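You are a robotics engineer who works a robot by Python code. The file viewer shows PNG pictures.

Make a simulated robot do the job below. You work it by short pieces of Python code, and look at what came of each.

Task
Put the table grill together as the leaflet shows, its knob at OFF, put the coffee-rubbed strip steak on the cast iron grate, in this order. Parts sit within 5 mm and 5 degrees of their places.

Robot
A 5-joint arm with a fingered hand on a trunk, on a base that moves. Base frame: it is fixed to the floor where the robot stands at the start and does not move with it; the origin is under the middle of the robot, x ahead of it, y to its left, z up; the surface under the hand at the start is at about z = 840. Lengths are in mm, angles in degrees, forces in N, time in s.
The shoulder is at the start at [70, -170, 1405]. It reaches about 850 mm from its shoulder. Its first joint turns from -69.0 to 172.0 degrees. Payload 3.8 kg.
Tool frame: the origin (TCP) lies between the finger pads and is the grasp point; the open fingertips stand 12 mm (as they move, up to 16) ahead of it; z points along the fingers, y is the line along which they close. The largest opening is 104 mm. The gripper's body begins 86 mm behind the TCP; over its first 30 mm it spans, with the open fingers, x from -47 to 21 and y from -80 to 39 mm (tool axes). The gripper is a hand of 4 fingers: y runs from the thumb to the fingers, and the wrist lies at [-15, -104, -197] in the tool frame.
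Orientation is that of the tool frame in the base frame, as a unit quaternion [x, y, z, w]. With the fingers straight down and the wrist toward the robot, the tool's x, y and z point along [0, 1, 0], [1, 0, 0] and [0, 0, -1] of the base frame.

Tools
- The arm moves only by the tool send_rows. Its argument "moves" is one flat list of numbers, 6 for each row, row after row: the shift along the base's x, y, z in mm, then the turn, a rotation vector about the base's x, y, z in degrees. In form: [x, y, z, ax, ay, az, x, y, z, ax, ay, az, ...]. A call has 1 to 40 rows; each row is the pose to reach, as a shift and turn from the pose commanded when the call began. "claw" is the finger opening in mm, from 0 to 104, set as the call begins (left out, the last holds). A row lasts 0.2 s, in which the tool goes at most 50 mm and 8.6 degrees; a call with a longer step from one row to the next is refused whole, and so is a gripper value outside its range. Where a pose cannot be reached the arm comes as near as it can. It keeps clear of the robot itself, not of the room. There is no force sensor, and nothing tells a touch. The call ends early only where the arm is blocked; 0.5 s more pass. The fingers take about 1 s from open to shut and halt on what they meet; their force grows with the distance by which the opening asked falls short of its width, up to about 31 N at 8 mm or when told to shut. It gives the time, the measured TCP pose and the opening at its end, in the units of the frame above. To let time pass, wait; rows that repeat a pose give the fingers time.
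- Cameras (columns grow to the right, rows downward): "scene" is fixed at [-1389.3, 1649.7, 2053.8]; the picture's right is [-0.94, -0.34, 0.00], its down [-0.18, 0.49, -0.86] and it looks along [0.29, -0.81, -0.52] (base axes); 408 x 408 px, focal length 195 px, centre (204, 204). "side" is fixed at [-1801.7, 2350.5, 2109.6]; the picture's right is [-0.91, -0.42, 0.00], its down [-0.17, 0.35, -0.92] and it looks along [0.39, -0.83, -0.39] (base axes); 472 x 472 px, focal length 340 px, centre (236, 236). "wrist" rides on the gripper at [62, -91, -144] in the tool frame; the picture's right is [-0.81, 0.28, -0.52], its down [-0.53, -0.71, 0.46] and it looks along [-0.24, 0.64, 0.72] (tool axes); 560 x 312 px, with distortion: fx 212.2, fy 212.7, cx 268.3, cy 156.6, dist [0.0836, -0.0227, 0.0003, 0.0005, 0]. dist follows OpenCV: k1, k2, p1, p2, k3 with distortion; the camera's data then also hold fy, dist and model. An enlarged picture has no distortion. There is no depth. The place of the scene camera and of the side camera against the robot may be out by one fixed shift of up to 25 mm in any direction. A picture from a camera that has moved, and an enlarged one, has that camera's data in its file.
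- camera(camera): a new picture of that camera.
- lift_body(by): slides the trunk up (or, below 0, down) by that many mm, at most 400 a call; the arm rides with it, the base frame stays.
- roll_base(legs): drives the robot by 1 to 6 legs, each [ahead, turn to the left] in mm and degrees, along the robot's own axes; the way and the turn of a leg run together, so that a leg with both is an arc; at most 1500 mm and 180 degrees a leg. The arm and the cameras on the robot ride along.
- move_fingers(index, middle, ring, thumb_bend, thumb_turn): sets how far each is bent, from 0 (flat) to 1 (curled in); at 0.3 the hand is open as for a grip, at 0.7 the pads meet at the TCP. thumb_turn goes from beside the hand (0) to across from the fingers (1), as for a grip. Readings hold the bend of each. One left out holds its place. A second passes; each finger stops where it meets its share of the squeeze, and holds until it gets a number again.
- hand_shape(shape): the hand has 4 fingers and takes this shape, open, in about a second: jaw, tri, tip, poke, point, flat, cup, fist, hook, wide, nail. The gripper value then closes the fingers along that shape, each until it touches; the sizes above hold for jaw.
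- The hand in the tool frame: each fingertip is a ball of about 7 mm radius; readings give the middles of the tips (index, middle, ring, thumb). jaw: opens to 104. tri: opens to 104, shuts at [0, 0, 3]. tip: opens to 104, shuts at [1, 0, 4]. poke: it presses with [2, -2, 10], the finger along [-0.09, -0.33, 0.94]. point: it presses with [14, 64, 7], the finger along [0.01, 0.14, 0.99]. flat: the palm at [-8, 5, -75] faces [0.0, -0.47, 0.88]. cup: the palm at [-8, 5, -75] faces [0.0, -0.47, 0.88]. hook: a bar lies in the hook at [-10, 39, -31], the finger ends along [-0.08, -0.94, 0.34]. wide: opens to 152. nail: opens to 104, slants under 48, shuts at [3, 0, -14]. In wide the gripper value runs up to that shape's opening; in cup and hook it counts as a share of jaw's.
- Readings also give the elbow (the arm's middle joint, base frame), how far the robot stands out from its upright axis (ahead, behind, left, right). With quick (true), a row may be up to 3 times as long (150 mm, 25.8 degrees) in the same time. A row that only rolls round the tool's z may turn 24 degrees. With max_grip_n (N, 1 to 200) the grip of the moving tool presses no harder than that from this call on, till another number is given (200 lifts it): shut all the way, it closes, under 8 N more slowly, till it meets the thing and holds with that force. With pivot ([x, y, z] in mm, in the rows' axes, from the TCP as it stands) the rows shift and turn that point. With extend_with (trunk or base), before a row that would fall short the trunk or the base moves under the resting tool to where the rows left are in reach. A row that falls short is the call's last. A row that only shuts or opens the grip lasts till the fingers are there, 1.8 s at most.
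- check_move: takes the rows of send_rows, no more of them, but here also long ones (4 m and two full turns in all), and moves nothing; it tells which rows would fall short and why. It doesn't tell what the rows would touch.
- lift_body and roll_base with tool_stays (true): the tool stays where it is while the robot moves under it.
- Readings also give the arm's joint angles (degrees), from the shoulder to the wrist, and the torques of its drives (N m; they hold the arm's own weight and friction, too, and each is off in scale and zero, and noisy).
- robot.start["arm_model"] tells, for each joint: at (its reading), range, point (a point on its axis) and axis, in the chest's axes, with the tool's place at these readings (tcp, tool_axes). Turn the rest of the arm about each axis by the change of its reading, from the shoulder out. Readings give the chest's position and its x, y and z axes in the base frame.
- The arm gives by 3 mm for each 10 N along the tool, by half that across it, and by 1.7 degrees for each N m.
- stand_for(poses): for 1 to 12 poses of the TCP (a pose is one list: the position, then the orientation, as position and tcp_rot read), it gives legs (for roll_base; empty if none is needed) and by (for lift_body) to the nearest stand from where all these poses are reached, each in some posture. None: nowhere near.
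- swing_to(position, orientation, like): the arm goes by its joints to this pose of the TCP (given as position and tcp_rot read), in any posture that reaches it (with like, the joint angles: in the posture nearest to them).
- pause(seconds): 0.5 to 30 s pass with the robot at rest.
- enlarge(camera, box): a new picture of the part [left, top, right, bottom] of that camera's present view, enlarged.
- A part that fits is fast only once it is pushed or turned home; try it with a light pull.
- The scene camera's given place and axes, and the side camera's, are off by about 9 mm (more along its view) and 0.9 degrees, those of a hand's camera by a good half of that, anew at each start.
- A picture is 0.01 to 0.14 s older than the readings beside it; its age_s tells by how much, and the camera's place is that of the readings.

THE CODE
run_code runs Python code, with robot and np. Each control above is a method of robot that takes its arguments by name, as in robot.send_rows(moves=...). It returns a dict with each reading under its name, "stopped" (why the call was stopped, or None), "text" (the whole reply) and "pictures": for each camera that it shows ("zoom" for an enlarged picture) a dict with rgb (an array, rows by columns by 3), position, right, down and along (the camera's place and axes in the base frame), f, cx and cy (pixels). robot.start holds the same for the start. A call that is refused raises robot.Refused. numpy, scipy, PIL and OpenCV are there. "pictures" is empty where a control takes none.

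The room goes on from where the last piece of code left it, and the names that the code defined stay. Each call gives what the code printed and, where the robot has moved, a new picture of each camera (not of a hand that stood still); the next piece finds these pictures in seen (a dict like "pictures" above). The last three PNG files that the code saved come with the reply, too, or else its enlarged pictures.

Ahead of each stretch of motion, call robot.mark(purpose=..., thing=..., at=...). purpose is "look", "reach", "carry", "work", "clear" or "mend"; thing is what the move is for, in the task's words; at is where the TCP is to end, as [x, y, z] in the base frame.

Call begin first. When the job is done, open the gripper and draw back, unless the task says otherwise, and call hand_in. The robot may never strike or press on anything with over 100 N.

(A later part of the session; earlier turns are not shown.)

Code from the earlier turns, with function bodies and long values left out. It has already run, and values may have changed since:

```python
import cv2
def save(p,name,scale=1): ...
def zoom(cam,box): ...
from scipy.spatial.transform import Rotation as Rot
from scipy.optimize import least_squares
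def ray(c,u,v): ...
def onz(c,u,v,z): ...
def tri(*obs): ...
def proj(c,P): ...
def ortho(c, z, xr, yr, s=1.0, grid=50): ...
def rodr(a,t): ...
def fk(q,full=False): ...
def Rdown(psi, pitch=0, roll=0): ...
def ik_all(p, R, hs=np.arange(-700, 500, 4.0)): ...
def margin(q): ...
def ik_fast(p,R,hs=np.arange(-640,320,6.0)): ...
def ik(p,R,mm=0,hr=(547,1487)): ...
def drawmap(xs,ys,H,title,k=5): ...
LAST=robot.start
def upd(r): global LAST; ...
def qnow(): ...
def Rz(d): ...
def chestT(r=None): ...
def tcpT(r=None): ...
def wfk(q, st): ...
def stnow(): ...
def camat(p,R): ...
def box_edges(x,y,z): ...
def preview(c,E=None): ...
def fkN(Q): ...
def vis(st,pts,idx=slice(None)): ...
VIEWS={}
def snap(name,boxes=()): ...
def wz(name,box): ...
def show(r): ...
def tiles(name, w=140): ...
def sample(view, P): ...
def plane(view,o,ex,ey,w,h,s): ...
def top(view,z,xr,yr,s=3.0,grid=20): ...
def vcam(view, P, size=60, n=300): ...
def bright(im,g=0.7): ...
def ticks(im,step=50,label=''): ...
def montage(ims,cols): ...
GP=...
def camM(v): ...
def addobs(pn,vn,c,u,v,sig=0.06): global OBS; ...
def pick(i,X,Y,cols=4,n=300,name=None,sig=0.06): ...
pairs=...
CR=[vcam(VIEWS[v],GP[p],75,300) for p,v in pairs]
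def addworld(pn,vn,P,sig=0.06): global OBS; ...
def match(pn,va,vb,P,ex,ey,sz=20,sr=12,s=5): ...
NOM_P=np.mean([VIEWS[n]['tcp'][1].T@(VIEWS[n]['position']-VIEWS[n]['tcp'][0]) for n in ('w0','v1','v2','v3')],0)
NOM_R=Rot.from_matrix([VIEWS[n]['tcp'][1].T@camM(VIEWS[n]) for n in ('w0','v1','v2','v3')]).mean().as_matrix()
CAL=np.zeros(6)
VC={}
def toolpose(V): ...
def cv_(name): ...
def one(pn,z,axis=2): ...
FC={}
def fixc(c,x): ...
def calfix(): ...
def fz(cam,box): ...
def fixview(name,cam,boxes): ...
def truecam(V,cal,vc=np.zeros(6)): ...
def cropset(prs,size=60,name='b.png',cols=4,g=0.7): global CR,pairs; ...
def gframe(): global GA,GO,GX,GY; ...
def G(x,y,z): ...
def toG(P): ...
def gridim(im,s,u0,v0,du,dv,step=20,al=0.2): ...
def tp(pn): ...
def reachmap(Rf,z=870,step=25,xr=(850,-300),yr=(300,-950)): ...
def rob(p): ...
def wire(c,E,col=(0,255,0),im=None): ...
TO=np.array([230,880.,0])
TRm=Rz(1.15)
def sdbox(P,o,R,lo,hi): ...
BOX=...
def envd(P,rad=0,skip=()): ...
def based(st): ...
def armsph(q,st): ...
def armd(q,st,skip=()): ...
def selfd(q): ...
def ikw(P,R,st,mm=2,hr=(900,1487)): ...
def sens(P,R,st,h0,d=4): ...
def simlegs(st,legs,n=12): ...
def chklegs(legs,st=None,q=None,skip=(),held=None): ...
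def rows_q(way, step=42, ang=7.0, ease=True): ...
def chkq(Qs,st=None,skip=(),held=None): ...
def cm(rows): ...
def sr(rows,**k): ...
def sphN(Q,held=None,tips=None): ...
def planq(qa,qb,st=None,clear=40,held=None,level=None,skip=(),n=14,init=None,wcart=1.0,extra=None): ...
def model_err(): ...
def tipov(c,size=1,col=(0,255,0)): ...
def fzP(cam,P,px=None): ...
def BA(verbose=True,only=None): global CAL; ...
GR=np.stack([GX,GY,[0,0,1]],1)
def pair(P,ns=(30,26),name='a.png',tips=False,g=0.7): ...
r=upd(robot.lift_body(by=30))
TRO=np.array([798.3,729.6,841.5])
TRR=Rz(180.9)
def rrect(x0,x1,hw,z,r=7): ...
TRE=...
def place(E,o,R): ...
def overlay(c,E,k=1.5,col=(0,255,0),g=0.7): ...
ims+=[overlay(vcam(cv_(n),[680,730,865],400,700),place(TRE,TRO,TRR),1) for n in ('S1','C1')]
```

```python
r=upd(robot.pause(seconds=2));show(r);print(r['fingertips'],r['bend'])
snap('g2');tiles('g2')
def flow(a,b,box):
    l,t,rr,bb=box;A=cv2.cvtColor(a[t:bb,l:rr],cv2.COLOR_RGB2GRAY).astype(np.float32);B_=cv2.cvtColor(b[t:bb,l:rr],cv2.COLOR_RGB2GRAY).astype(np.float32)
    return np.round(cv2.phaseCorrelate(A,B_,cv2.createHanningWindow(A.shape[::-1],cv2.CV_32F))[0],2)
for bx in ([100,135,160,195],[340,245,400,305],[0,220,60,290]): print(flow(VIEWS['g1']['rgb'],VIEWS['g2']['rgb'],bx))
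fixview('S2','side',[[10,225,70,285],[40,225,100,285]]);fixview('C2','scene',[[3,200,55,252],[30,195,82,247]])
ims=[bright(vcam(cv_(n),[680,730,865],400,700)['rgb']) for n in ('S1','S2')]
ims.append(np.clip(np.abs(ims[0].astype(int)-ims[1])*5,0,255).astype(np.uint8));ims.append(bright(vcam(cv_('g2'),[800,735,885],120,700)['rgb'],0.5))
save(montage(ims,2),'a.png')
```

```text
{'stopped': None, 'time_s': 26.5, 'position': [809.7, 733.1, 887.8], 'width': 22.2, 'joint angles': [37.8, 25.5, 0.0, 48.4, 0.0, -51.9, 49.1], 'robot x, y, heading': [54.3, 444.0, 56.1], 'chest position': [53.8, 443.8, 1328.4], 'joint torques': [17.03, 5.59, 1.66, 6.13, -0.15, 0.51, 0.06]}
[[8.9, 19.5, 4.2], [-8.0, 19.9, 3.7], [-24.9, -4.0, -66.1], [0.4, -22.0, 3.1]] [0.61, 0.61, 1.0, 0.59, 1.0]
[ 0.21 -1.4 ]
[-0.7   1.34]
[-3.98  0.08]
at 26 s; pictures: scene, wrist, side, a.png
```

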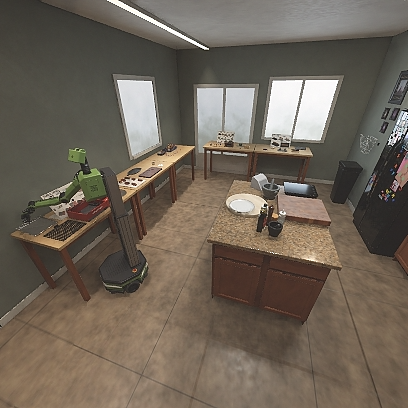

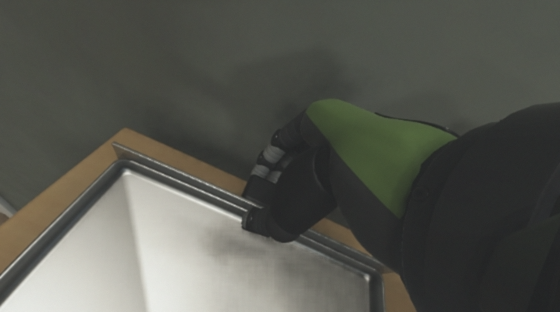

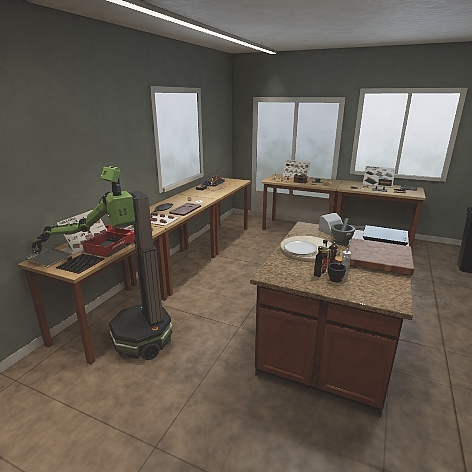

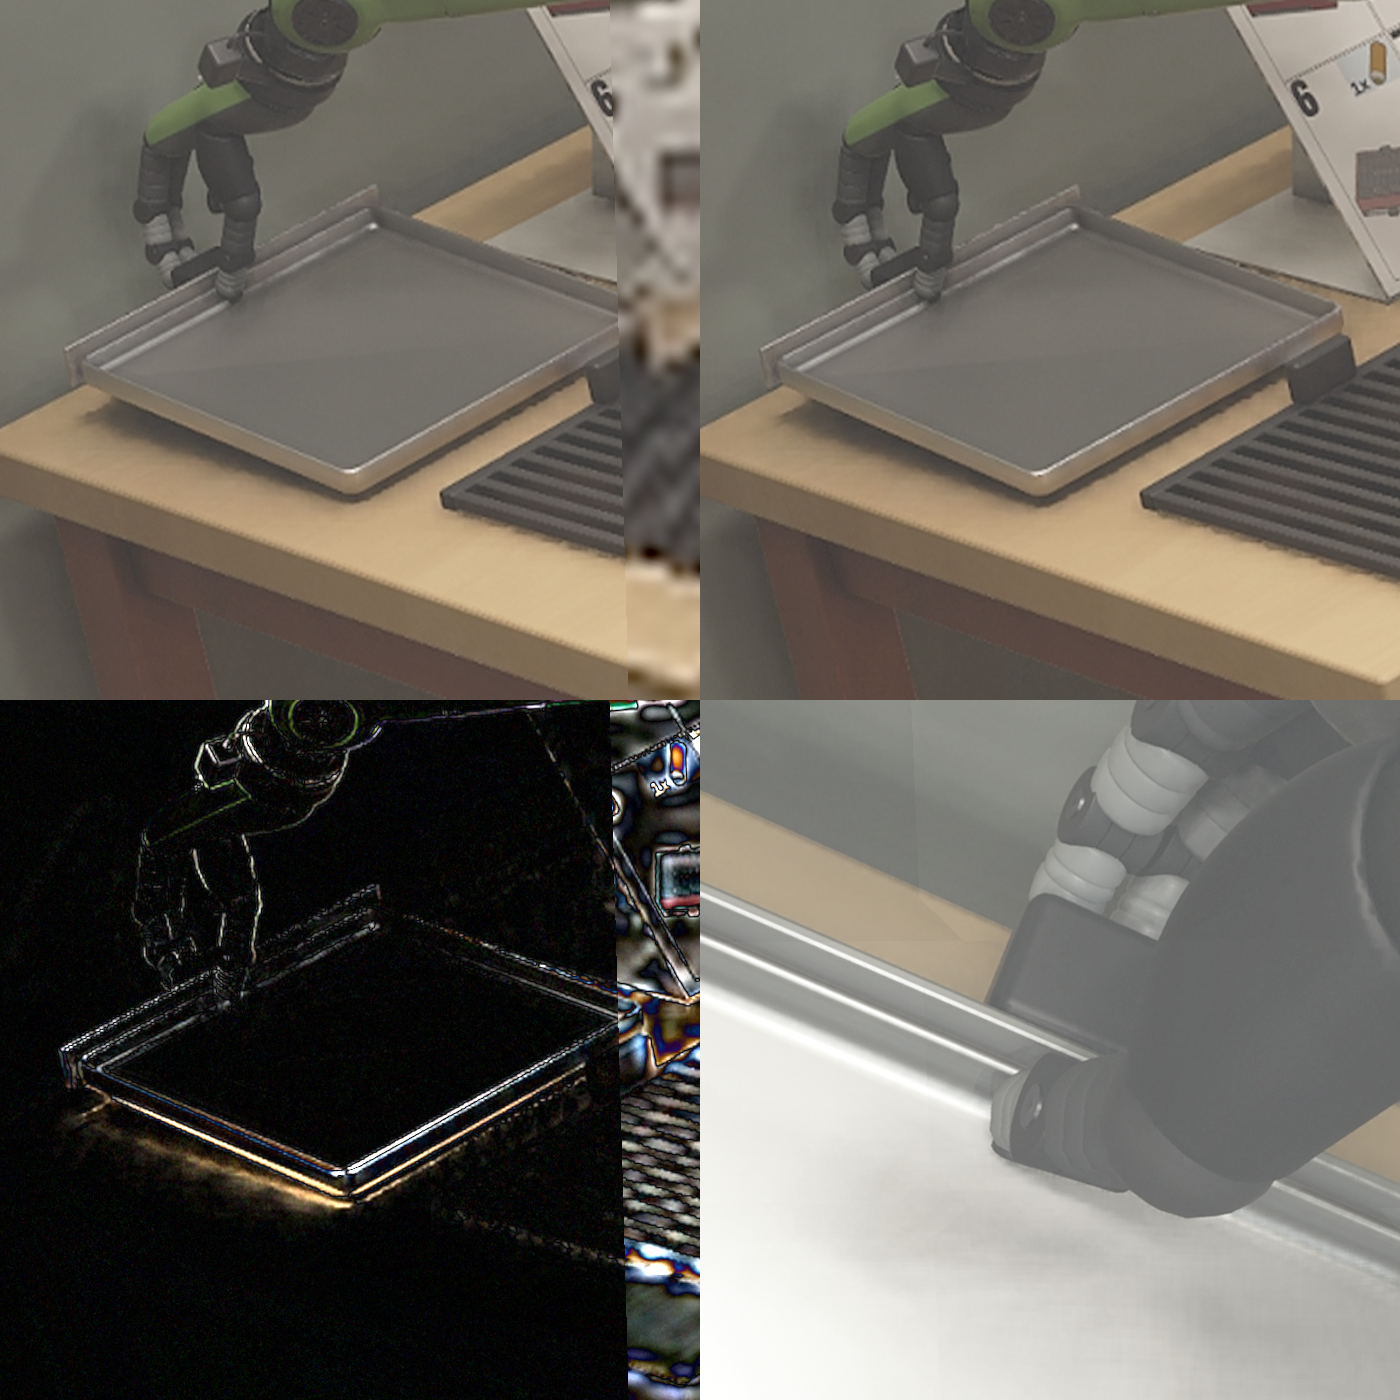

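```python
def pp(i,X,Y,cols=4,n=300):
    # corrected world ray of a pick in the current crop set
    p_,vn=pairs[i];V=VIEWS[vn];d=np.linalg.solve(camM(V),ray(CR[i],X-(i%cols)*n,Y-(i//cols)*n)[1]);c,M=truecam(V,CAL,VC.get(vn,np.zeros(6)));d=M@d
    return c,d/np.linalg.norm(d)
def fitpose(obs,o0,R0,prior=(30,15)):
    # obs: list of (model point, (c,d), sigma mm)
    def f(x):
        R=Rot.from_rotvec(np.radians(x[3:])).as_matrix()@R0;r=[]
        for m,(c,d),s in obs:
            v=o0+x[:3]+R@np.array(m,float)-c;r.append((v-d*(v@d))/s)
        return np.concatenate(r+[x[:3]/prior[0],x[3:]/prior[1]])
    s=least_squares(f,np.zeros(6));x=s.x
    print('res',np.linalg.norm(s.fun[:-6].reshape(-1,3),axis=1).round(1),'sd',np.sqrt(np.diag(np.linalg.inv(s.jac.T@s.jac))).round(2))
    return o0+x[:3],Rot.from_rotvec(np.radians(x[3:])).as_matrix()@R0
def ypr(R): return Rot.from_matrix(R).as_euler('ZYX',degrees=True)
TM={'tA':[0,-121.7,24.2],'tB':[0,121.7,24.2],'tC':[240,-114,15.5],'tD':[240,114,15.5]}
o1=TRO+[0,0,30];R1=TRR@Rot.from_euler('y',5.5,degrees=True).as_matrix()
for k,m in TM.items(): GP[k]=o1+R1@m;GP[k+'0']=TRO+TRR@m
cropset([('tA','g2'),('tB','g2'),('tA','S2'),('tA','C2'),('tB','S2'),('tB','C2'),('tC','S2'),('tC','C2'),('tD','S2'),('tD','C2'),('tC0','S0'),('tC0','C0'),('tD0','S0'),('tD0','C0'),('tC0','v4'),('tD0','v3')],50,'b.png',4)
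```

```text
at 26 s; pictures: b.png
```

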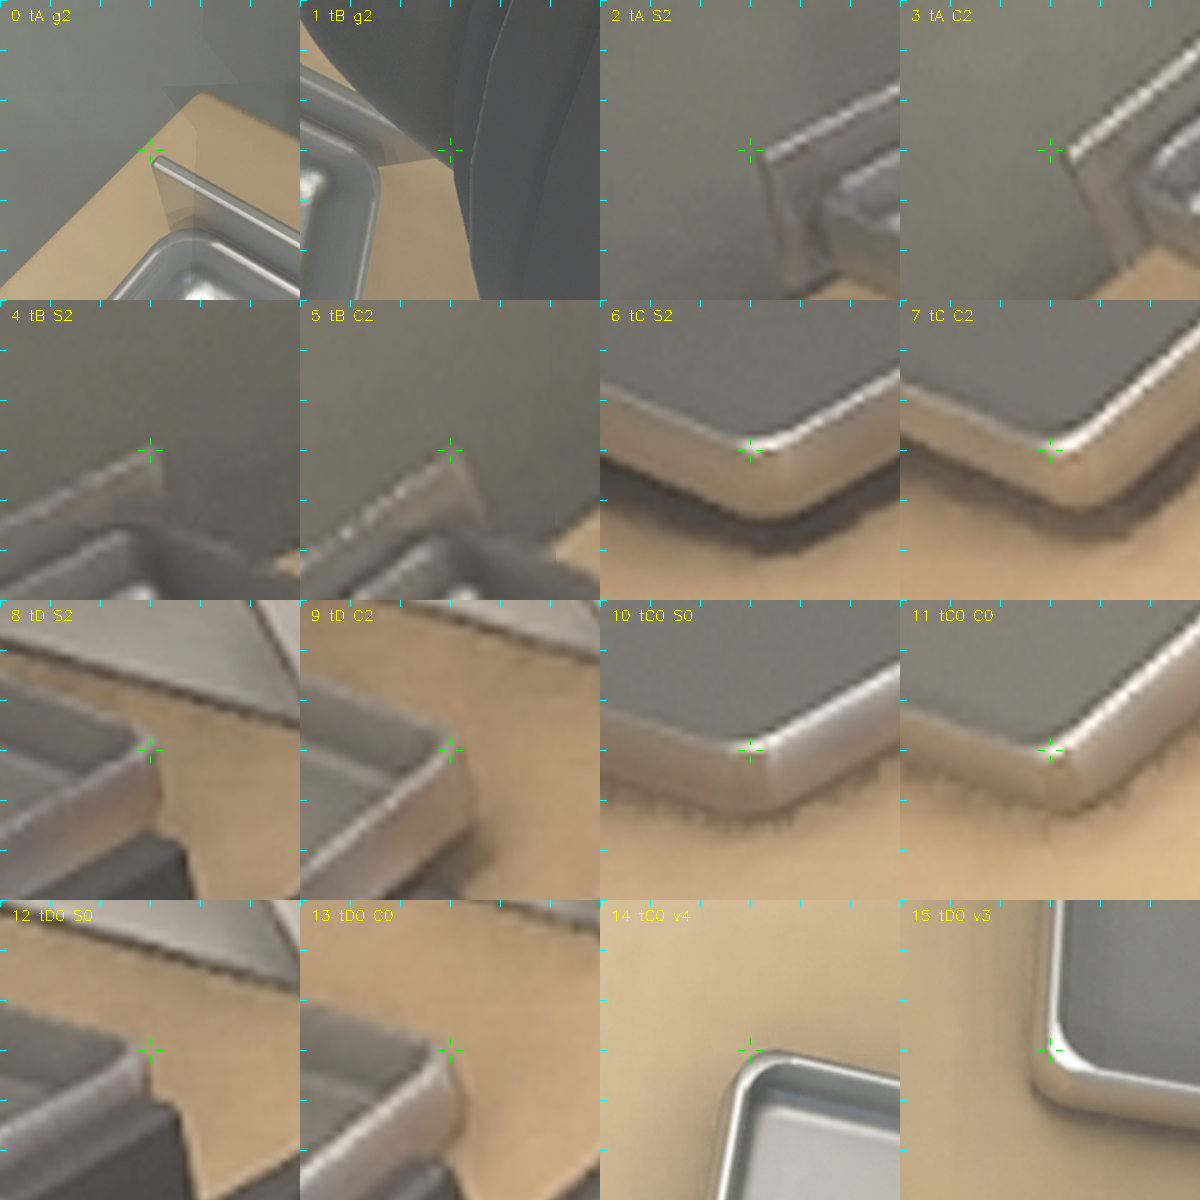

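```python
TM.update({'tC':[239.5,-113,15.5],'tD':[239.5,112.5,15.5]})
ob=[(TM['tA'],pp(0,153,161),.5),(TM['tA'],pp(2,763,157),.7),(TM['tA'],pp(3,1068,153),.7),(TM['tB'],pp(4,153,448),.7),(TM['tB'],pp(5,454,450),.7),(TM['tC'],pp(6,757,447),.7),(TM['tC'],pp(7,1057,448),.7),(TM['tD'],pp(8,150,745),1),(TM['tD'],pp(9,452,745),1)]
o1,R1=fitpose(ob,o1,R1);print(o1,ypr(R1))
p,R=tcpT();HO=R.T@(o1-p);HR=R.T@R1;print('in tool',HO)
TRP=np.array([[x,y,z] for x in (0,80,160,242) for y in (-122,-40,40,122) for z in (0,24 if x==0 else 16)],float)
def heldpts(): return TRP@HR.T+HO
def toolfor(o,Ro): Rt=Ro@HR.T;return o-Rt@HO,Rt
Pp,Rp=toolfor(G(-255,-146.5,858.5),GR);print(Pp,ypr(Rp@Rdown(182.4).T))
gh=np.degrees(GA)
for yb in (820,840,860,880):
    for xb in (-420,-400,-380,-360):
        for q,h in ikw(Pp,Rp,(xb,yb,gh),2,(1100,1487)): print(xb,yb,q.round(0),round(h),sens(Pp,Rp,(xb,yb,gh),h))
r=upd(robot.lift_body(by=150));show(r);print(r['fingertips'])
snap('g3')
for bx in ([100,135,160,195],[340,245,400,305],[20,240,80,300]): print(flow(VIEWS['g2']['rgb'],VIEWS['g3']['rgb'],bx))
def heldE(E):
    p,R=tcpT();return place(E,p+R@HO,R@HR)
ims=[cv2.resize(overlay(fzP(cam,[690,732,1020],n),heldE(TRE),2),(700,700)) for cam,n in (('side',60),('scene',54))]
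save(np.hstack(ims),'a.png')
```

```text
res [0.3 1.  1.8 1.1 1.  0.8 1.  0.3 1. ] sd [0.57 0.31 0.43 0.15 0.15 0.13]
[797.45 728.47 870.54] [-179.14    5.2     0.42]
in tool [ -7.68 -13.24  15.34]
[  8.31 337.77 874.61] [  0.57  -2.72 -12.27]
-420 820 [  35.   28.   35. -102.  161.] 1403 2.1
-400 820 [ 34.  27.  28. -95. 162.] 1439 1.6
-380 820 [ 33.  26.  22. -89. 163.] 1467 1.3
-420 840 [  36.   30.   33. -102.  159.] 1391 2.2
-400 840 [ 36.  29.  26. -94. 160.] 1427 1.6
-380 840 [ 35.  28.  20. -88. 161.] 1455 1.3
-360 840 [ 35.  28.  14. -82. 161.] 1477 1.0
-420 860 [  38.   32.   32. -102.  157.] 1375 2.3
-400 860 [ 37.  31.  24. -94. 158.] 1413 1.7
-380 860 [ 37.  30.  18. -88. 158.] 1441 1.3
-360 860 [ 37.  30.  13. -82. 159.] 1464 1.0
-420 880 [  39.   34.   32. -103.  155.] 1355 2.6
-400 880 [ 39.  33.  24. -95. 156.] 1395 1.7
-380 880 [ 38.  32.  17. -88. 156.] 1425 1.3
-360 880 [ 38.  32.  12. -82. 157.] 1448 1.1
{'stopped': None, 'time_s': 28.8, 'position': [810.7, 731.2, 1037.6], 'width': 22.2, 'joint angles': [37.9, 25.5, 0.0, 48.1, 0.0, -51.7, 49.1], 'robot x, y, heading': [54.3, 444.0, 56.1], 'chest position': [54.6, 443.5, 1478.9], 'joint torques': [16.58, 5.71, 1.46, 6.29, -0.13, 0.43, 0.08]}
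[[9.0, 20.3, 4.2], [-7.4, 19.0, 3.8], [-24.9, -4.0, -66.1], [1.0, -21.6, 2.7]]
[ 0.83 -2.41]
[-0.86  2.48]
[ 0.05 -0.05]
at 29 s; pictures: scene, wrist, side, a.png
```

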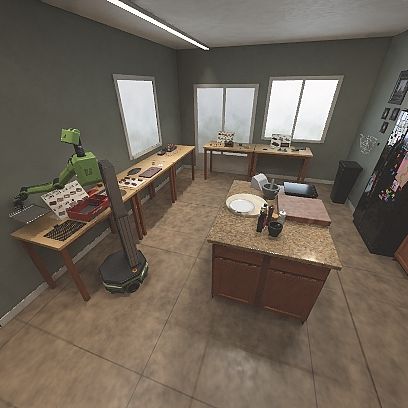

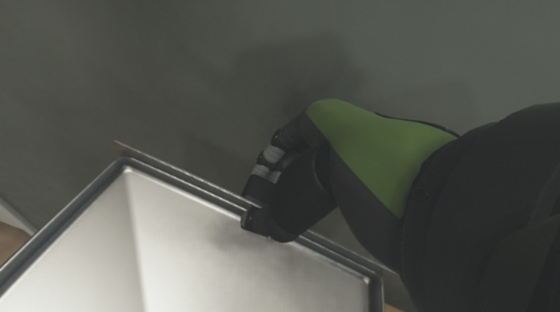

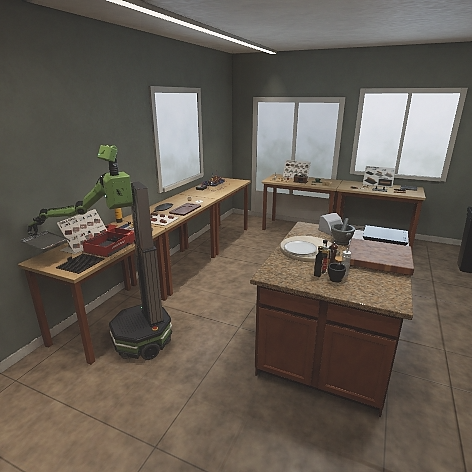

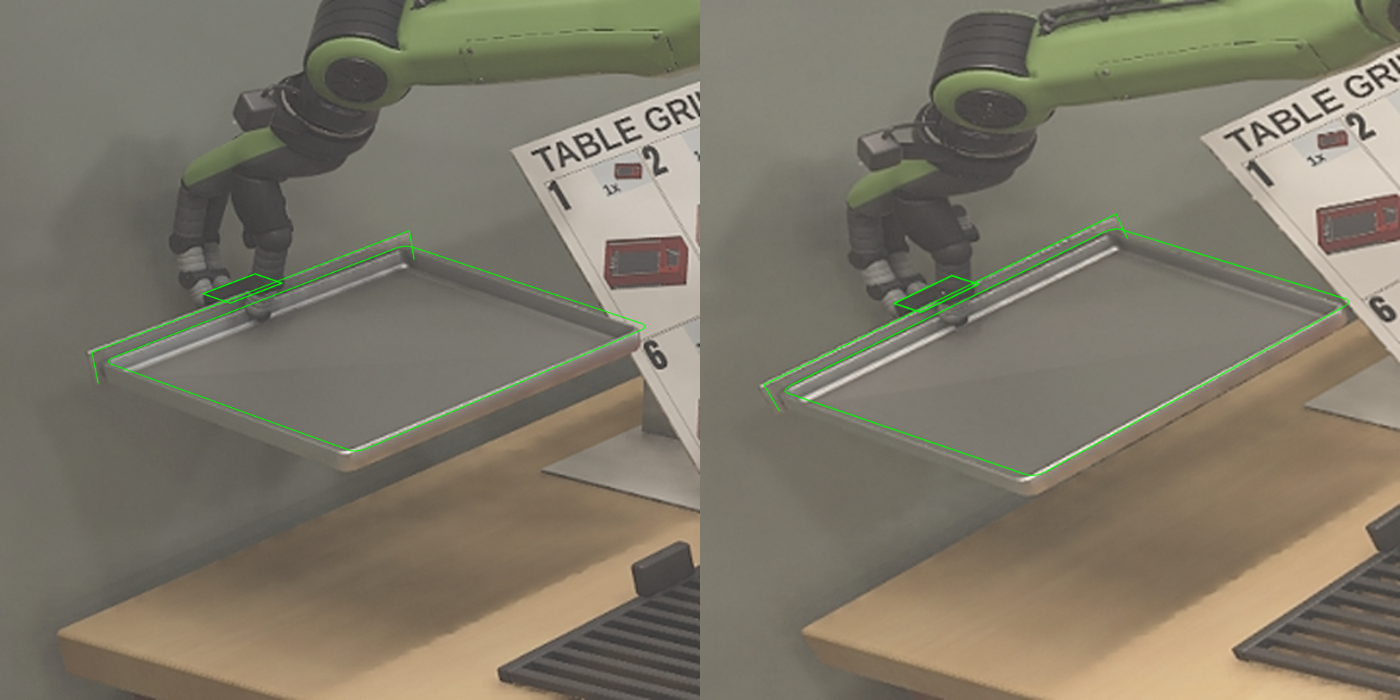

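```python
qp,hp=ikw(Pp,Rp,(-395,845,gh),2,(1100,1487))[0];print(qp,hp)
s1=chklegs([[0,30]],held=heldpts())
way=planq(qnow(),qp,s1,clear=45,held=heldpts(),level=(HR[:,2],np.array([0,0,1.]),150))
rows,Qs=rows_q(way,step=30,ang=5.5);chkq(Qs,s1,held=heldpts())
print(np.array([[*q,*wfk(q,s1)[0],*ypr(wfk(q,s1)[1]@HR)] for q in Qs[::2]]).round(0))
s2=chklegs([[380,74],[360,0],[0,-157.6]],s1,qp,held=heldpts())
```

```text
[ 35.92  29.09  23.82 -92.63 159.7 ] 1431.4538378785896
end [  54.6  443.5   86.2 1478.9] tcp [ 565. 1072. 1038.] base 53 arm (36.8, 'wall') tips/held (51.9, 'wall')
n 24 arm (99.5, 'lug2') tips/held (56.1, 'grate') self 94 margin 12.3 end [602.7 789.5 922.2]
[[  37.   26.   49.  -54.   52.  569. 1062. 1035. -152.    4.    0.]
 [  33.   29.   53.  -60.   62.  589. 1024. 1024. -162.    1.    0.]
 [  27.   32.   59.  -66.   74.  613.  980. 1016. -173.   -0.   -0.]
 [  23.   34.   62.  -71.   85.  634.  937. 1008.  176.   -1.   -0.]
 [  19.   36.   64.  -76.   95.  648.  901. 1000.  165.   -1.    0.]
 [  18.   37.   63.  -81.  104.  656.  872.  991.  154.   -1.    0.]
 [  18.   37.   61.  -85.  113.  660.  848.  982.  143.   -2.    0.]
 [  19.   36.   57.  -88.  122.  659.  829.  972.  132.   -2.    1.]
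 [  22.   35.   52.  -91.  130.  654.  814.  960.  121.   -2.    1.]
 [  25.   34.   46.  -93.  139.  645.  803.  948.  110.   -2.    1.]
 [  29.   32.   37.  -94.  148.  630.  796.  936.  100.   -1.    1.]
 [  35.   30.   26.  -93.  157.  608.  790.  925.   89.   -0.    0.]]
end [-478.2  861.6    2.6 1478.9] tcp [-73. 355. 922.] base 10 arm (108.0, 'grate') tips/held (-33.8, 'grill')
at 29 s; pictures: none, as the robot has not moved
```

```python
V4=cv_('v4');print('far table leg',onz(V4,341/2,88/2,0),'room corner',onz(V4,493/2,85/2,0))
best=[]
for t0 in (30,34,38):
  for rad in (200,250,300):
    s1=stnow();s1[2]+=t0
    for a in np.arange(55,90,0.5):
        S=simlegs(s1,[[rad*np.radians(a),a]],16);x,y,th,_=S[-1]
        d=(-585-x)/np.cos(np.radians(th));ye=y+d*np.sin(np.radians(th))
        if abs(ye-837)<2.5: print(t0,rad,a,round(d),round(ye),'base',round(min(based(s) for s in S+[s1])))
```

```text
far table leg [ 236.73 2380.11    0.  ] room corner [ 832.87 3032.14    0.  ]
30 200 73.0 547 838 base 1
30 250 77.0 483 839 base 6
30 300 82.5 407 837 base 11
34 200 67.5 557 839 base 1
34 250 71.0 497 839 base 7
34 250 71.5 493 835 base 7
34 300 75.5 427 838 base 11
34 300 76.0 423 835 base 11
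38 200 62.5 565 836 base 1
38 250 65.5 508 836 base 7
38 300 69.0 446 837 base 11
at 29 s; pictures: none, as the robot has not moved
```

```python
def drift(a,b):
    print('drift',[flow(VIEWS[a]['rgb'],VIEWS[b]['rgb'],bx).tolist() for bx in ([118,150,150,182],[355,262,387,294])],LAST['fingertips'])
s1=chklegs([[-70,32]],held=heldpts())
r=upd(robot.roll_base(legs=[[-70,32]]));show(r);snap('g4');drift('g3','g4')
way=planq(qnow(),qp,clear=45,held=heldpts(),level=(HR[:,2],np.array([0,0,1.]),150))
rows,Qs=rows_q(way,step=30,ang=5.5);chkq(Qs,held=heldpts());ok=cm(rows)
p,R=tcpT()
save(cv2.resize(overlay(fzP('side',p+R@(HO+HR@[120,0,0]),60),heldE(TRE),2),(800,800)),'a.png')
```

```text
end [  33.5  377.7   88.2 1478.9] tcp [ 522. 1024. 1038.] base 74 arm (40.8, 'wall') tips/held (56.1, 'wall')
{'stopped': None, 'time_s': 31.0, 'position': [525.3, 1021.2, 1036.6], 'width': 22.5, 'joint angles': [37.7, 25.6, 0.0, 48.5, 0.0, -52.0, 49.1], 'robot x, y, heading': [32.0, 379.7, 88.0], 'chest position': [33.8, 379.8, 1477.7], 'joint torques': [17.4, 4.87, 1.59, 5.92, -0.12, 0.59, 0.05]}
drift [[2.13, -2.97], [0.78, 4.06]] [[9.0, 20.3, 4.2], [-9.3, 19.2, 4.0], [-24.9, -4.0, -66.1], [2.1, -22.1, 3.3]]
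n 24 arm (72.6, 'lug2') tips/held (50.6, 'lug2') self 95 margin 12.3 end [571.5 741.7 921. ]
every row is in reach
fingertips at the last pose, as now bent (base frame): [[579.0, 721.0, 919.0], [561.0, 722.0, 916.0], [531.0, 744.0, 981.0], [573.0, 763.0, 921.0]]
at 31 s; pictures: scene, wrist, side, a.png
```

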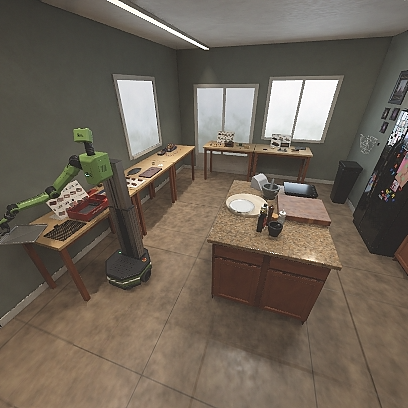

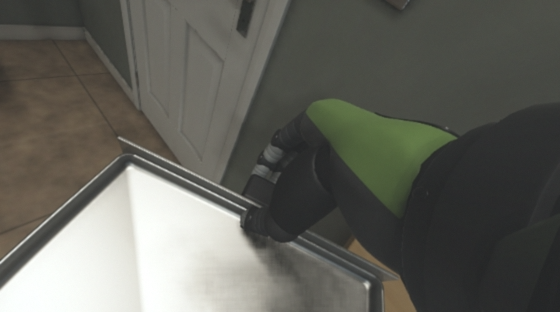

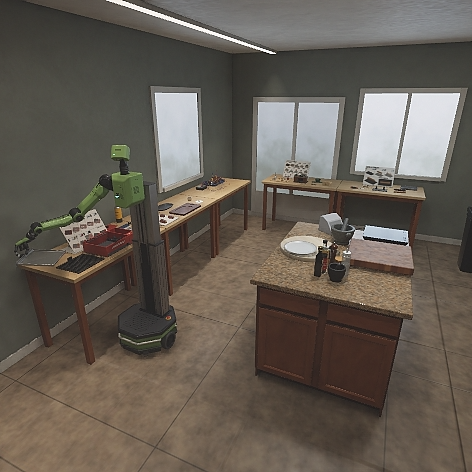

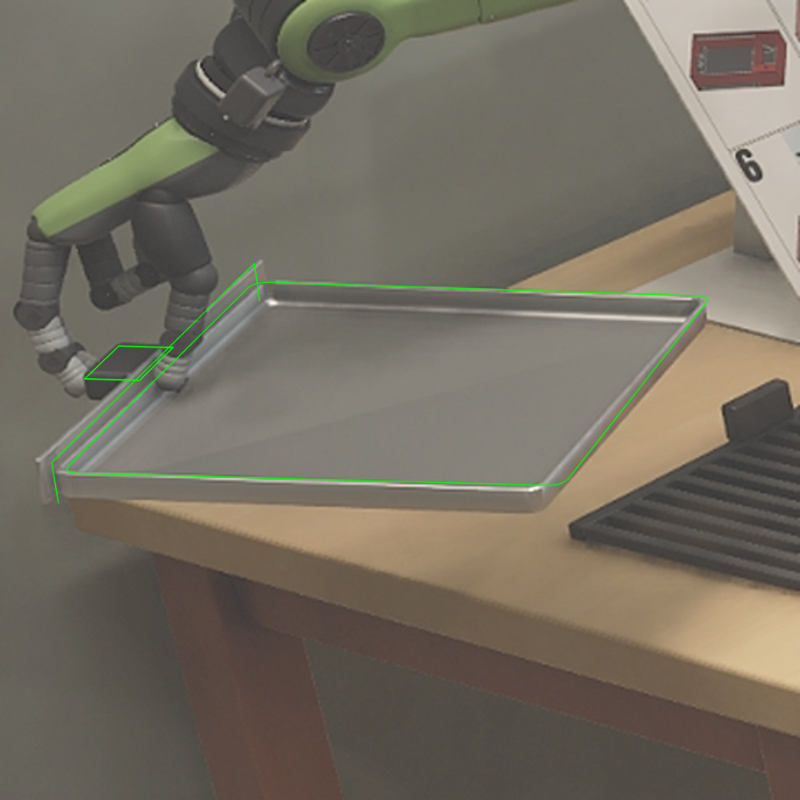

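```python
tiles('g4')
def toolcrop(n,Pt,size,px=460,g=0.5):
    V=cv_(n);c,M=V['position'],camM(V);Mt=NOM_R@Rot.from_rotvec(np.radians(CAL[3:])).as_matrix()
    return bright(vcam(V,c+M@(Mt.T@(np.array(Pt,float)-NOM_P-CAL[:3])),size,px)['rgb'],g)
ims=[ticks(toolcrop(n,[5,0,-5],80),46,n) for n in ('g0','g2','g4')]
for im in ims:
    for k in range(0,460,46): im[k,::4]=(0,255,255);im[::4,k]=(0,255,255)
p,R=tcpT()
c=fzP('side',p+[0,0,10],20);b=cv2.resize(bright(c['rgb'],0.5),(690,690),interpolation=cv2.INTER_CUBIC)
c=fzP('scene',p+[0,0,10],18);b2=cv2.resize(bright(c['rgb'],0.5),(690,690),interpolation=cv2.INTER_CUBIC)
save(np.vstack([np.hstack(ims),np.hstack([b,b2])]),'a.png')
```

```text
at 31 s; pictures: a.png
```

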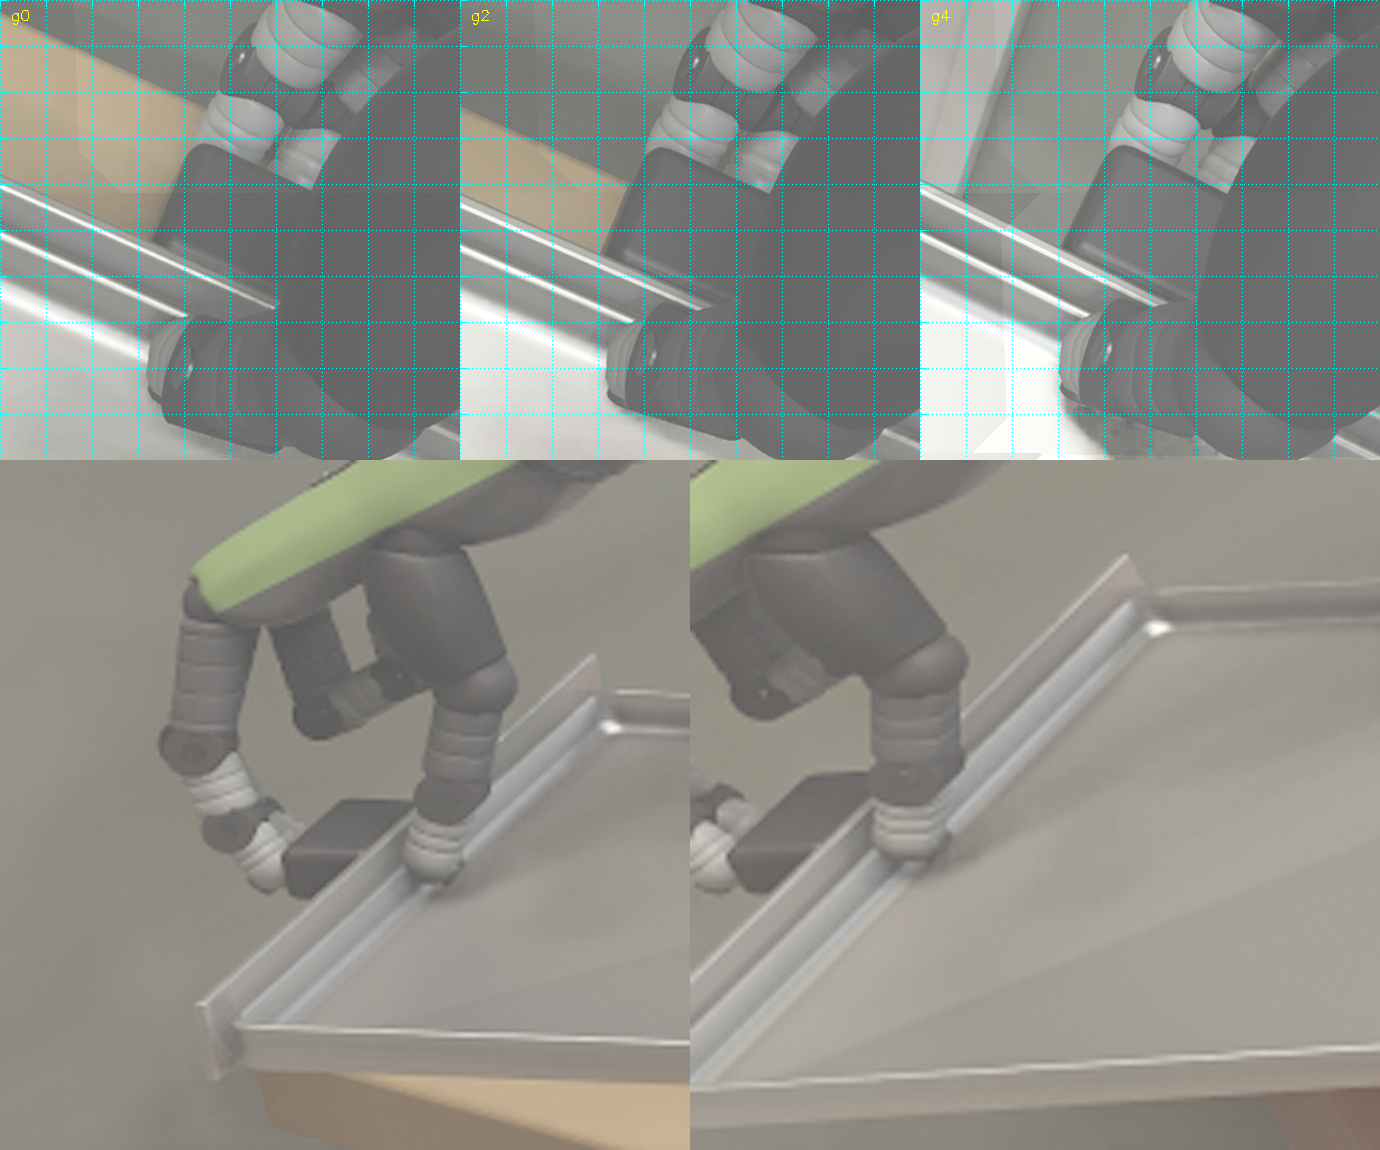

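```python
r=sr(rows);model_err();snap('g5');drift('g4','g5')
tiles('g5')
p,R=tcpT()
ims=[cv2.resize(overlay(fzP(cam,p+R@(HO+HR@[120,0,0]),n),heldE(TRE),2),(700,700)) for cam,n in (('side',64),('scene',60))]
save(np.hstack(ims),'a.png')
save(np.hstack([ticks(toolcrop(n,[5,0,-5],80),46,n) for n in ('g2','g4','g5')]),'b.png')
```

```text
{'stopped': None, 'time_s': 36.2, 'position': [570.0, 739.8, 922.8], 'width': 21.9, 'joint angles': [35.7, 29.1, 0.0, 23.7, 0.0, -92.6, 159.4], 'robot x, y, heading': [32.0, 379.7, 88.0], 'chest position': [32.9, 379.6, 1482.0], 'joint torques': [14.2, 6.86, 1.65, 3.9, -0.15, -0.56, 0.0]}
model-meas [ 0.2 -1.4  0.6] [-0.01 -0.01 -0.15]
drift [[-2.99, 6.23], [-4.04, -4.44]] [[7.1, 19.4, 2.7], [-10.0, 20.2, 4.6], [-24.9, -4.0, -66.1], [-0.7, -19.2, 2.5]]
at 36 s; pictures: scene, wrist, side, a.png, b.png
```

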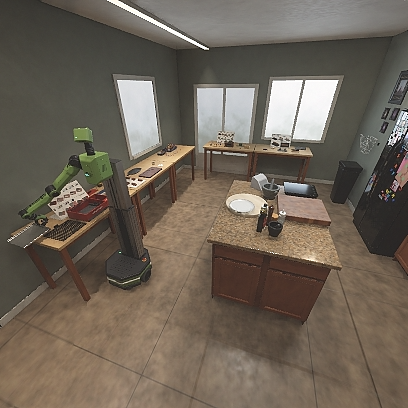

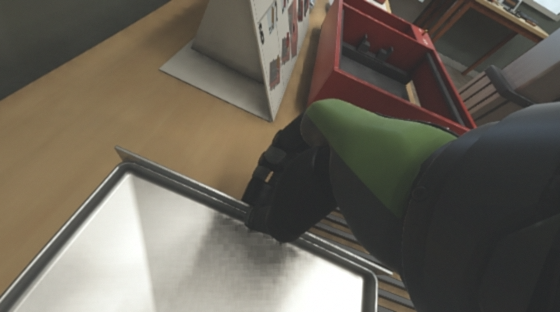

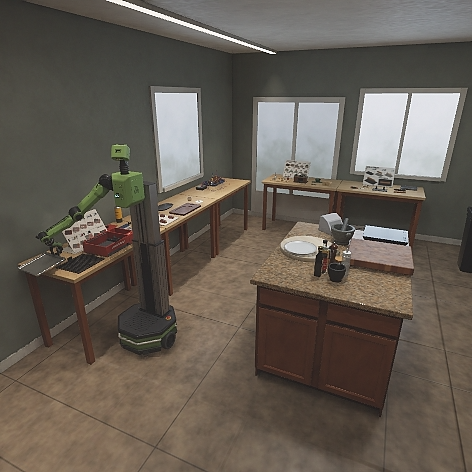

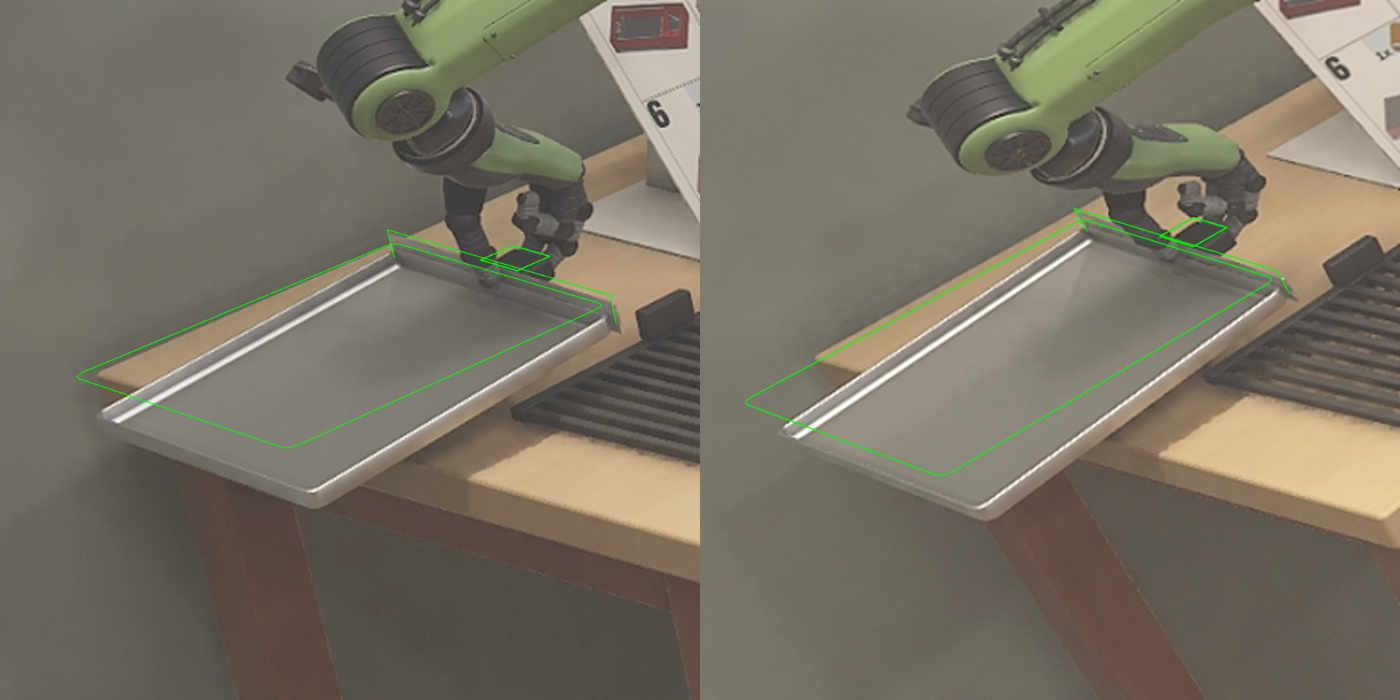

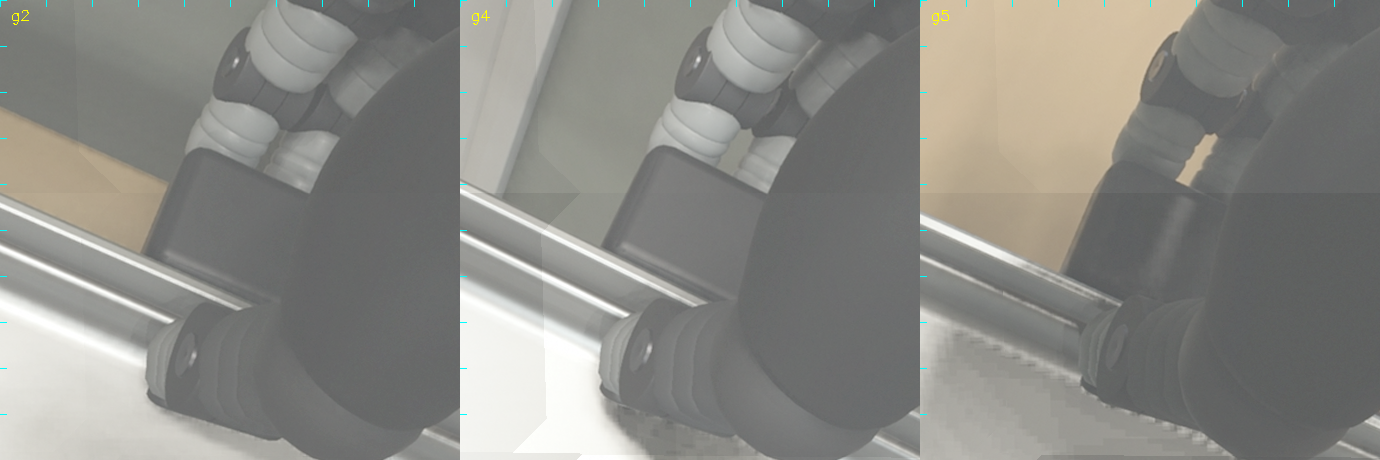

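```python
def fixnow(tag,P,w=(60,52)):
    for cam,k,n in (('side','S',w[0]),('scene','C',w[1])):
        c=fixc(robot.start['pictures'][cam],FC[cam]);N=c['rgb'].shape[0];bs=[]
        for Q in np.atleast_2d(P):
            u,v=proj(c,Q);l=int(np.clip(u-n/2,0,N-n));t=int(np.clip(v-n/2,0,N-n));bs.append([l,t,l+n,t+n])
        fixview(k+tag,cam,bs)
p,R=tcpT();o2=p+R@HO-[0,0,4];R2=R@HR@Rot.from_euler('y',7,degrees=True).as_matrix()
for k,m in TM.items(): GP[k]=o2+R2@m
fixnow('5',[o2+R2@[60,0,0],o2+R2@[200,0,0]])
cropset([('tA','g5'),('tB','g5'),('tA','S5'),('tA','C5'),('tB','S5'),('tB','C5'),('tC','S5'),('tC','C5'),('tD','S5'),('tD','C5')],50,'b.png',4)
pair(p,(20,18),g=0.5)
```

```text
at 36 s; pictures: b.png, a.png
```

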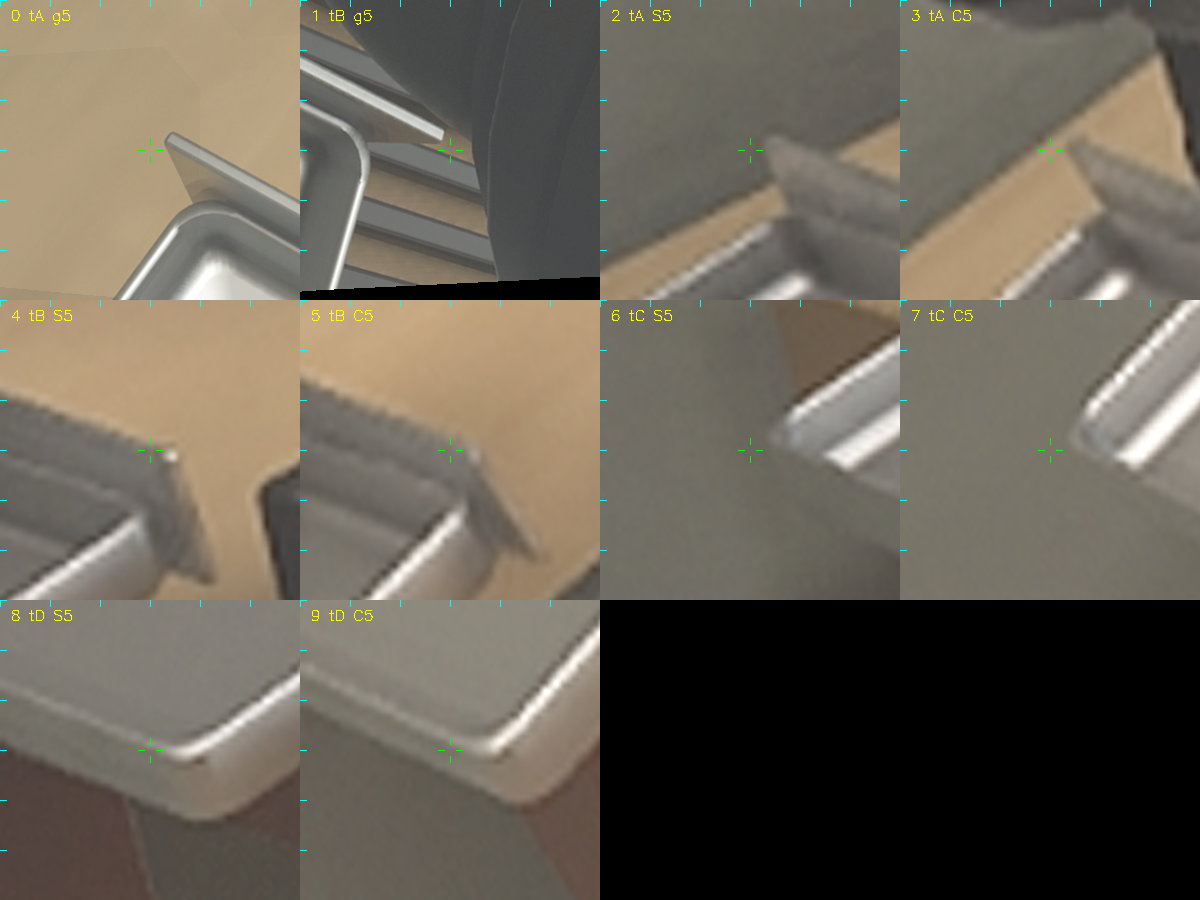

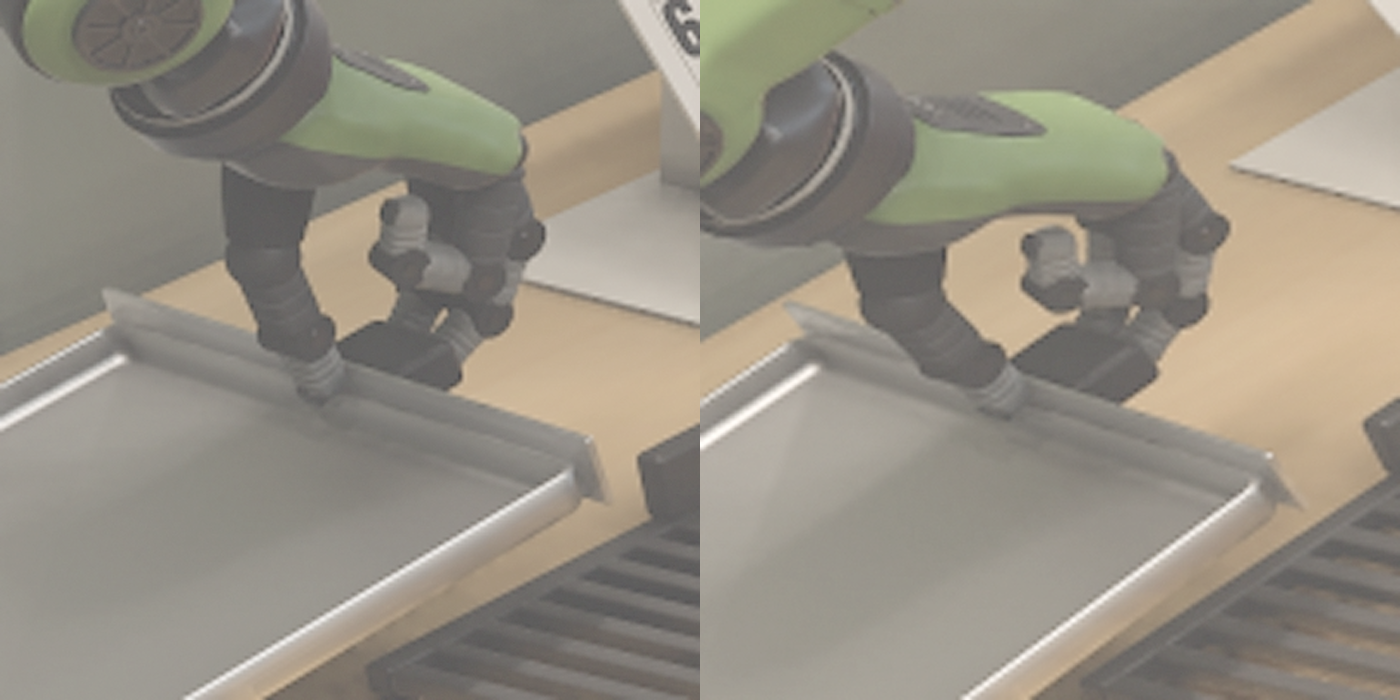

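```python
HO2,HR2=HO.copy(),HR.copy()
ob=[(TM['tA'],pp(0,169,137),.3),(TM['tB'],pp(1,443,134),.3),(TM['tA'],pp(2,768,140),.8),(TM['tA'],pp(3,1070,143),.8),(TM['tB'],pp(4,175,453),.8),(TM['tB'],pp(5,476,452),.8),(TM['tC'],pp(6,780,428),1.2),(TM['tC'],pp(7,1078,430),1.2),(TM['tD'],pp(8,183,752),.7),(TM['tD'],pp(9,487,750),.7)]
o2,R2=fitpose(ob,o2,R2);print(o2,ypr(R2))
HO=R.T@(o2-p);HR=R.T@R2
print('tips in tray now',((np.array(LAST['fingertips'])-HO)@HR).round(1))
print('tips in tray at g2',((np.array([[8.9,19.5,4.2],[-8.0,19.9,3.7],[0.4,-22.0,3.1]])-HO2)@HR2).round(1))
pg,Rg=VIEWS['g0']['tcp'];print('at closing',((np.array([[7.7,21.0,4.3],[-8.0,20.6,3.9],[1.4,-22.3,3.0]])@Rg.T+pg-TRO)@TRR).round(1))
print('change',ypr(HR2.T@HR))
```

```text
res [0.2 1.7 0.7 1.2 1.7 1.  2.2 1.6 1.7 1.6] sd [0.27 0.23 0.3  0.15 0.16 0.1 ]
[564.97 749.86 901.06] [88.3  7.3 -0.7]
tips in tray now [[-31.5 -13.2  15.9]
 [-31.5   3.2  10.6]
 [-18.4  32.   79.9]
 [  6.8  -5.3  20.7]]
tips in tray at g2 [[-33.2 -14.1  13.2]
 [-33.6   2.5  10. ]
 [  8.3  -5.2  14. ]]
at closing [[-33.  -13.2  14.3]
 [-32.9   2.2  11.4]
 [ 10.2  -6.2  12. ]]
change [ 0.04  6.96 -0.91]
at 36 s; pictures: none, as the robot has not moved
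```

```python
Pp,Rp=toolfor(G(-255,-146.5,859.5),GR)
for yb in (820,845):
    for xb in (-480,-460,-440,-420):
        for q,h in ikw(Pp,Rp,(xb,yb,gh),2,(1100,1487)): print(xb,yb,q.round(0),round(h),sens(Pp,Rp,(xb,yb,gh),h))
qp,hp=ikw(Pp,Rp,(-440,835,gh),2,(1100,1487))[0];print(qp,hp)
def rows_s(way,T):
    # slow smooth rows over T seconds
    n=int(round(T/0.2));t=np.arange(1,n+1)/n;s=t**3*(10-15*t+6*t*t) if n>5 else t*t*(3-2*t)
    way=np.array(way,float);u=np.r_[0,np.cumsum(np.linalg.norm(np.diff(way,axis=0),axis=1)+1e-9)]
    from scipy.interpolate import PchipInterpolator
    Qs=PchipInterpolator(u/u[-1],way)(s)
    _,A=chestT();P,R,_=fkN(np.vstack([way[0],Qs]))
    return np.c_[(P[1:]-P[0])@A.T,np.degrees(Rot.from_matrix(A@R[1:]@R[0].T@A.T).as_rotvec())],Qs
rows,Qs=rows_s([qnow(),qp],2.4);chkq(Qs,held=heldpts())
if cm(rows):
    r=sr(rows);print(r['fingertips']);snap('g6');tiles('g6')
    def plateov(ns,name='b.png'):
        ims=[]
        for n in ns:
            row=[ticks(toolcrop(n,HO+HR@m,sz,400),40,n) for m,sz in ((TM['tA'],40),([0,-8,18],60),(TM['tB'],40))]
            for im in row:
                for k in range(0,400,40): im[k,::4]=(0,255,255);im[::4,k]=(0,255,255)
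            ims.append(np.hstack(row))
        save(np.vstack(ims),name)
    plateov(['g5','g6'])
```

```text
-480 820 [  44.   28.   30. -100.  160.] 1368 2.8
-460 820 [ 43.  27.  22. -91. 161.] 1411 1.8
-440 820 [ 43.  27.  15. -84. 162.] 1442 1.4
-420 820 [ 42.  26.   9. -78. 162.] 1466 1.1
-480 845 [  46.   31.   30. -101.  158.] 1344 3.2
-460 845 [ 45.  30.  21. -92. 158.] 1390 1.9
-440 845 [ 45.  29.  14. -84. 159.] 1422 1.4
-420 845 [ 44.  29.   8. -78. 159.] 1447 1.1
[ 43.86  28.17  14.18 -84.17 160.  ] 1430.4910516957113
n 12 arm (75.1, 'lug2') tips/held (44.3, 'table') self 103 margin 12.0 end [565.6 788.1 931.4]
every row is in reach
fingertips at the last pose, as now bent (base frame): [[572.0, 772.0, 925.0], [555.0, 772.0, 921.0], [527.0, 786.0, 989.0], [565.0, 810.0, 931.0]]
{'stopped': None, 'time_s': 39.9, 'position': [565.9, 789.0, 930.9], 'width': 21.9, 'joint angles': [43.9, 28.0, 0.0, 13.9, 0.0, -83.5, 160.3], 'robot x, y, heading': [32.0, 379.7, 88.0], 'chest position': [32.6, 380.4, 1483.8], 'joint torques': [14.92, 5.76, 1.43, 4.28, -0.11, -0.45, 0.0]}
[[7.1, 19.4, 2.7], [-10.0, 20.2, 4.6], [-24.9, -4.0, -66.1], [-0.7, -19.2, 2.5]]
at 40 s; pictures: scene, wrist, side, b.png
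```

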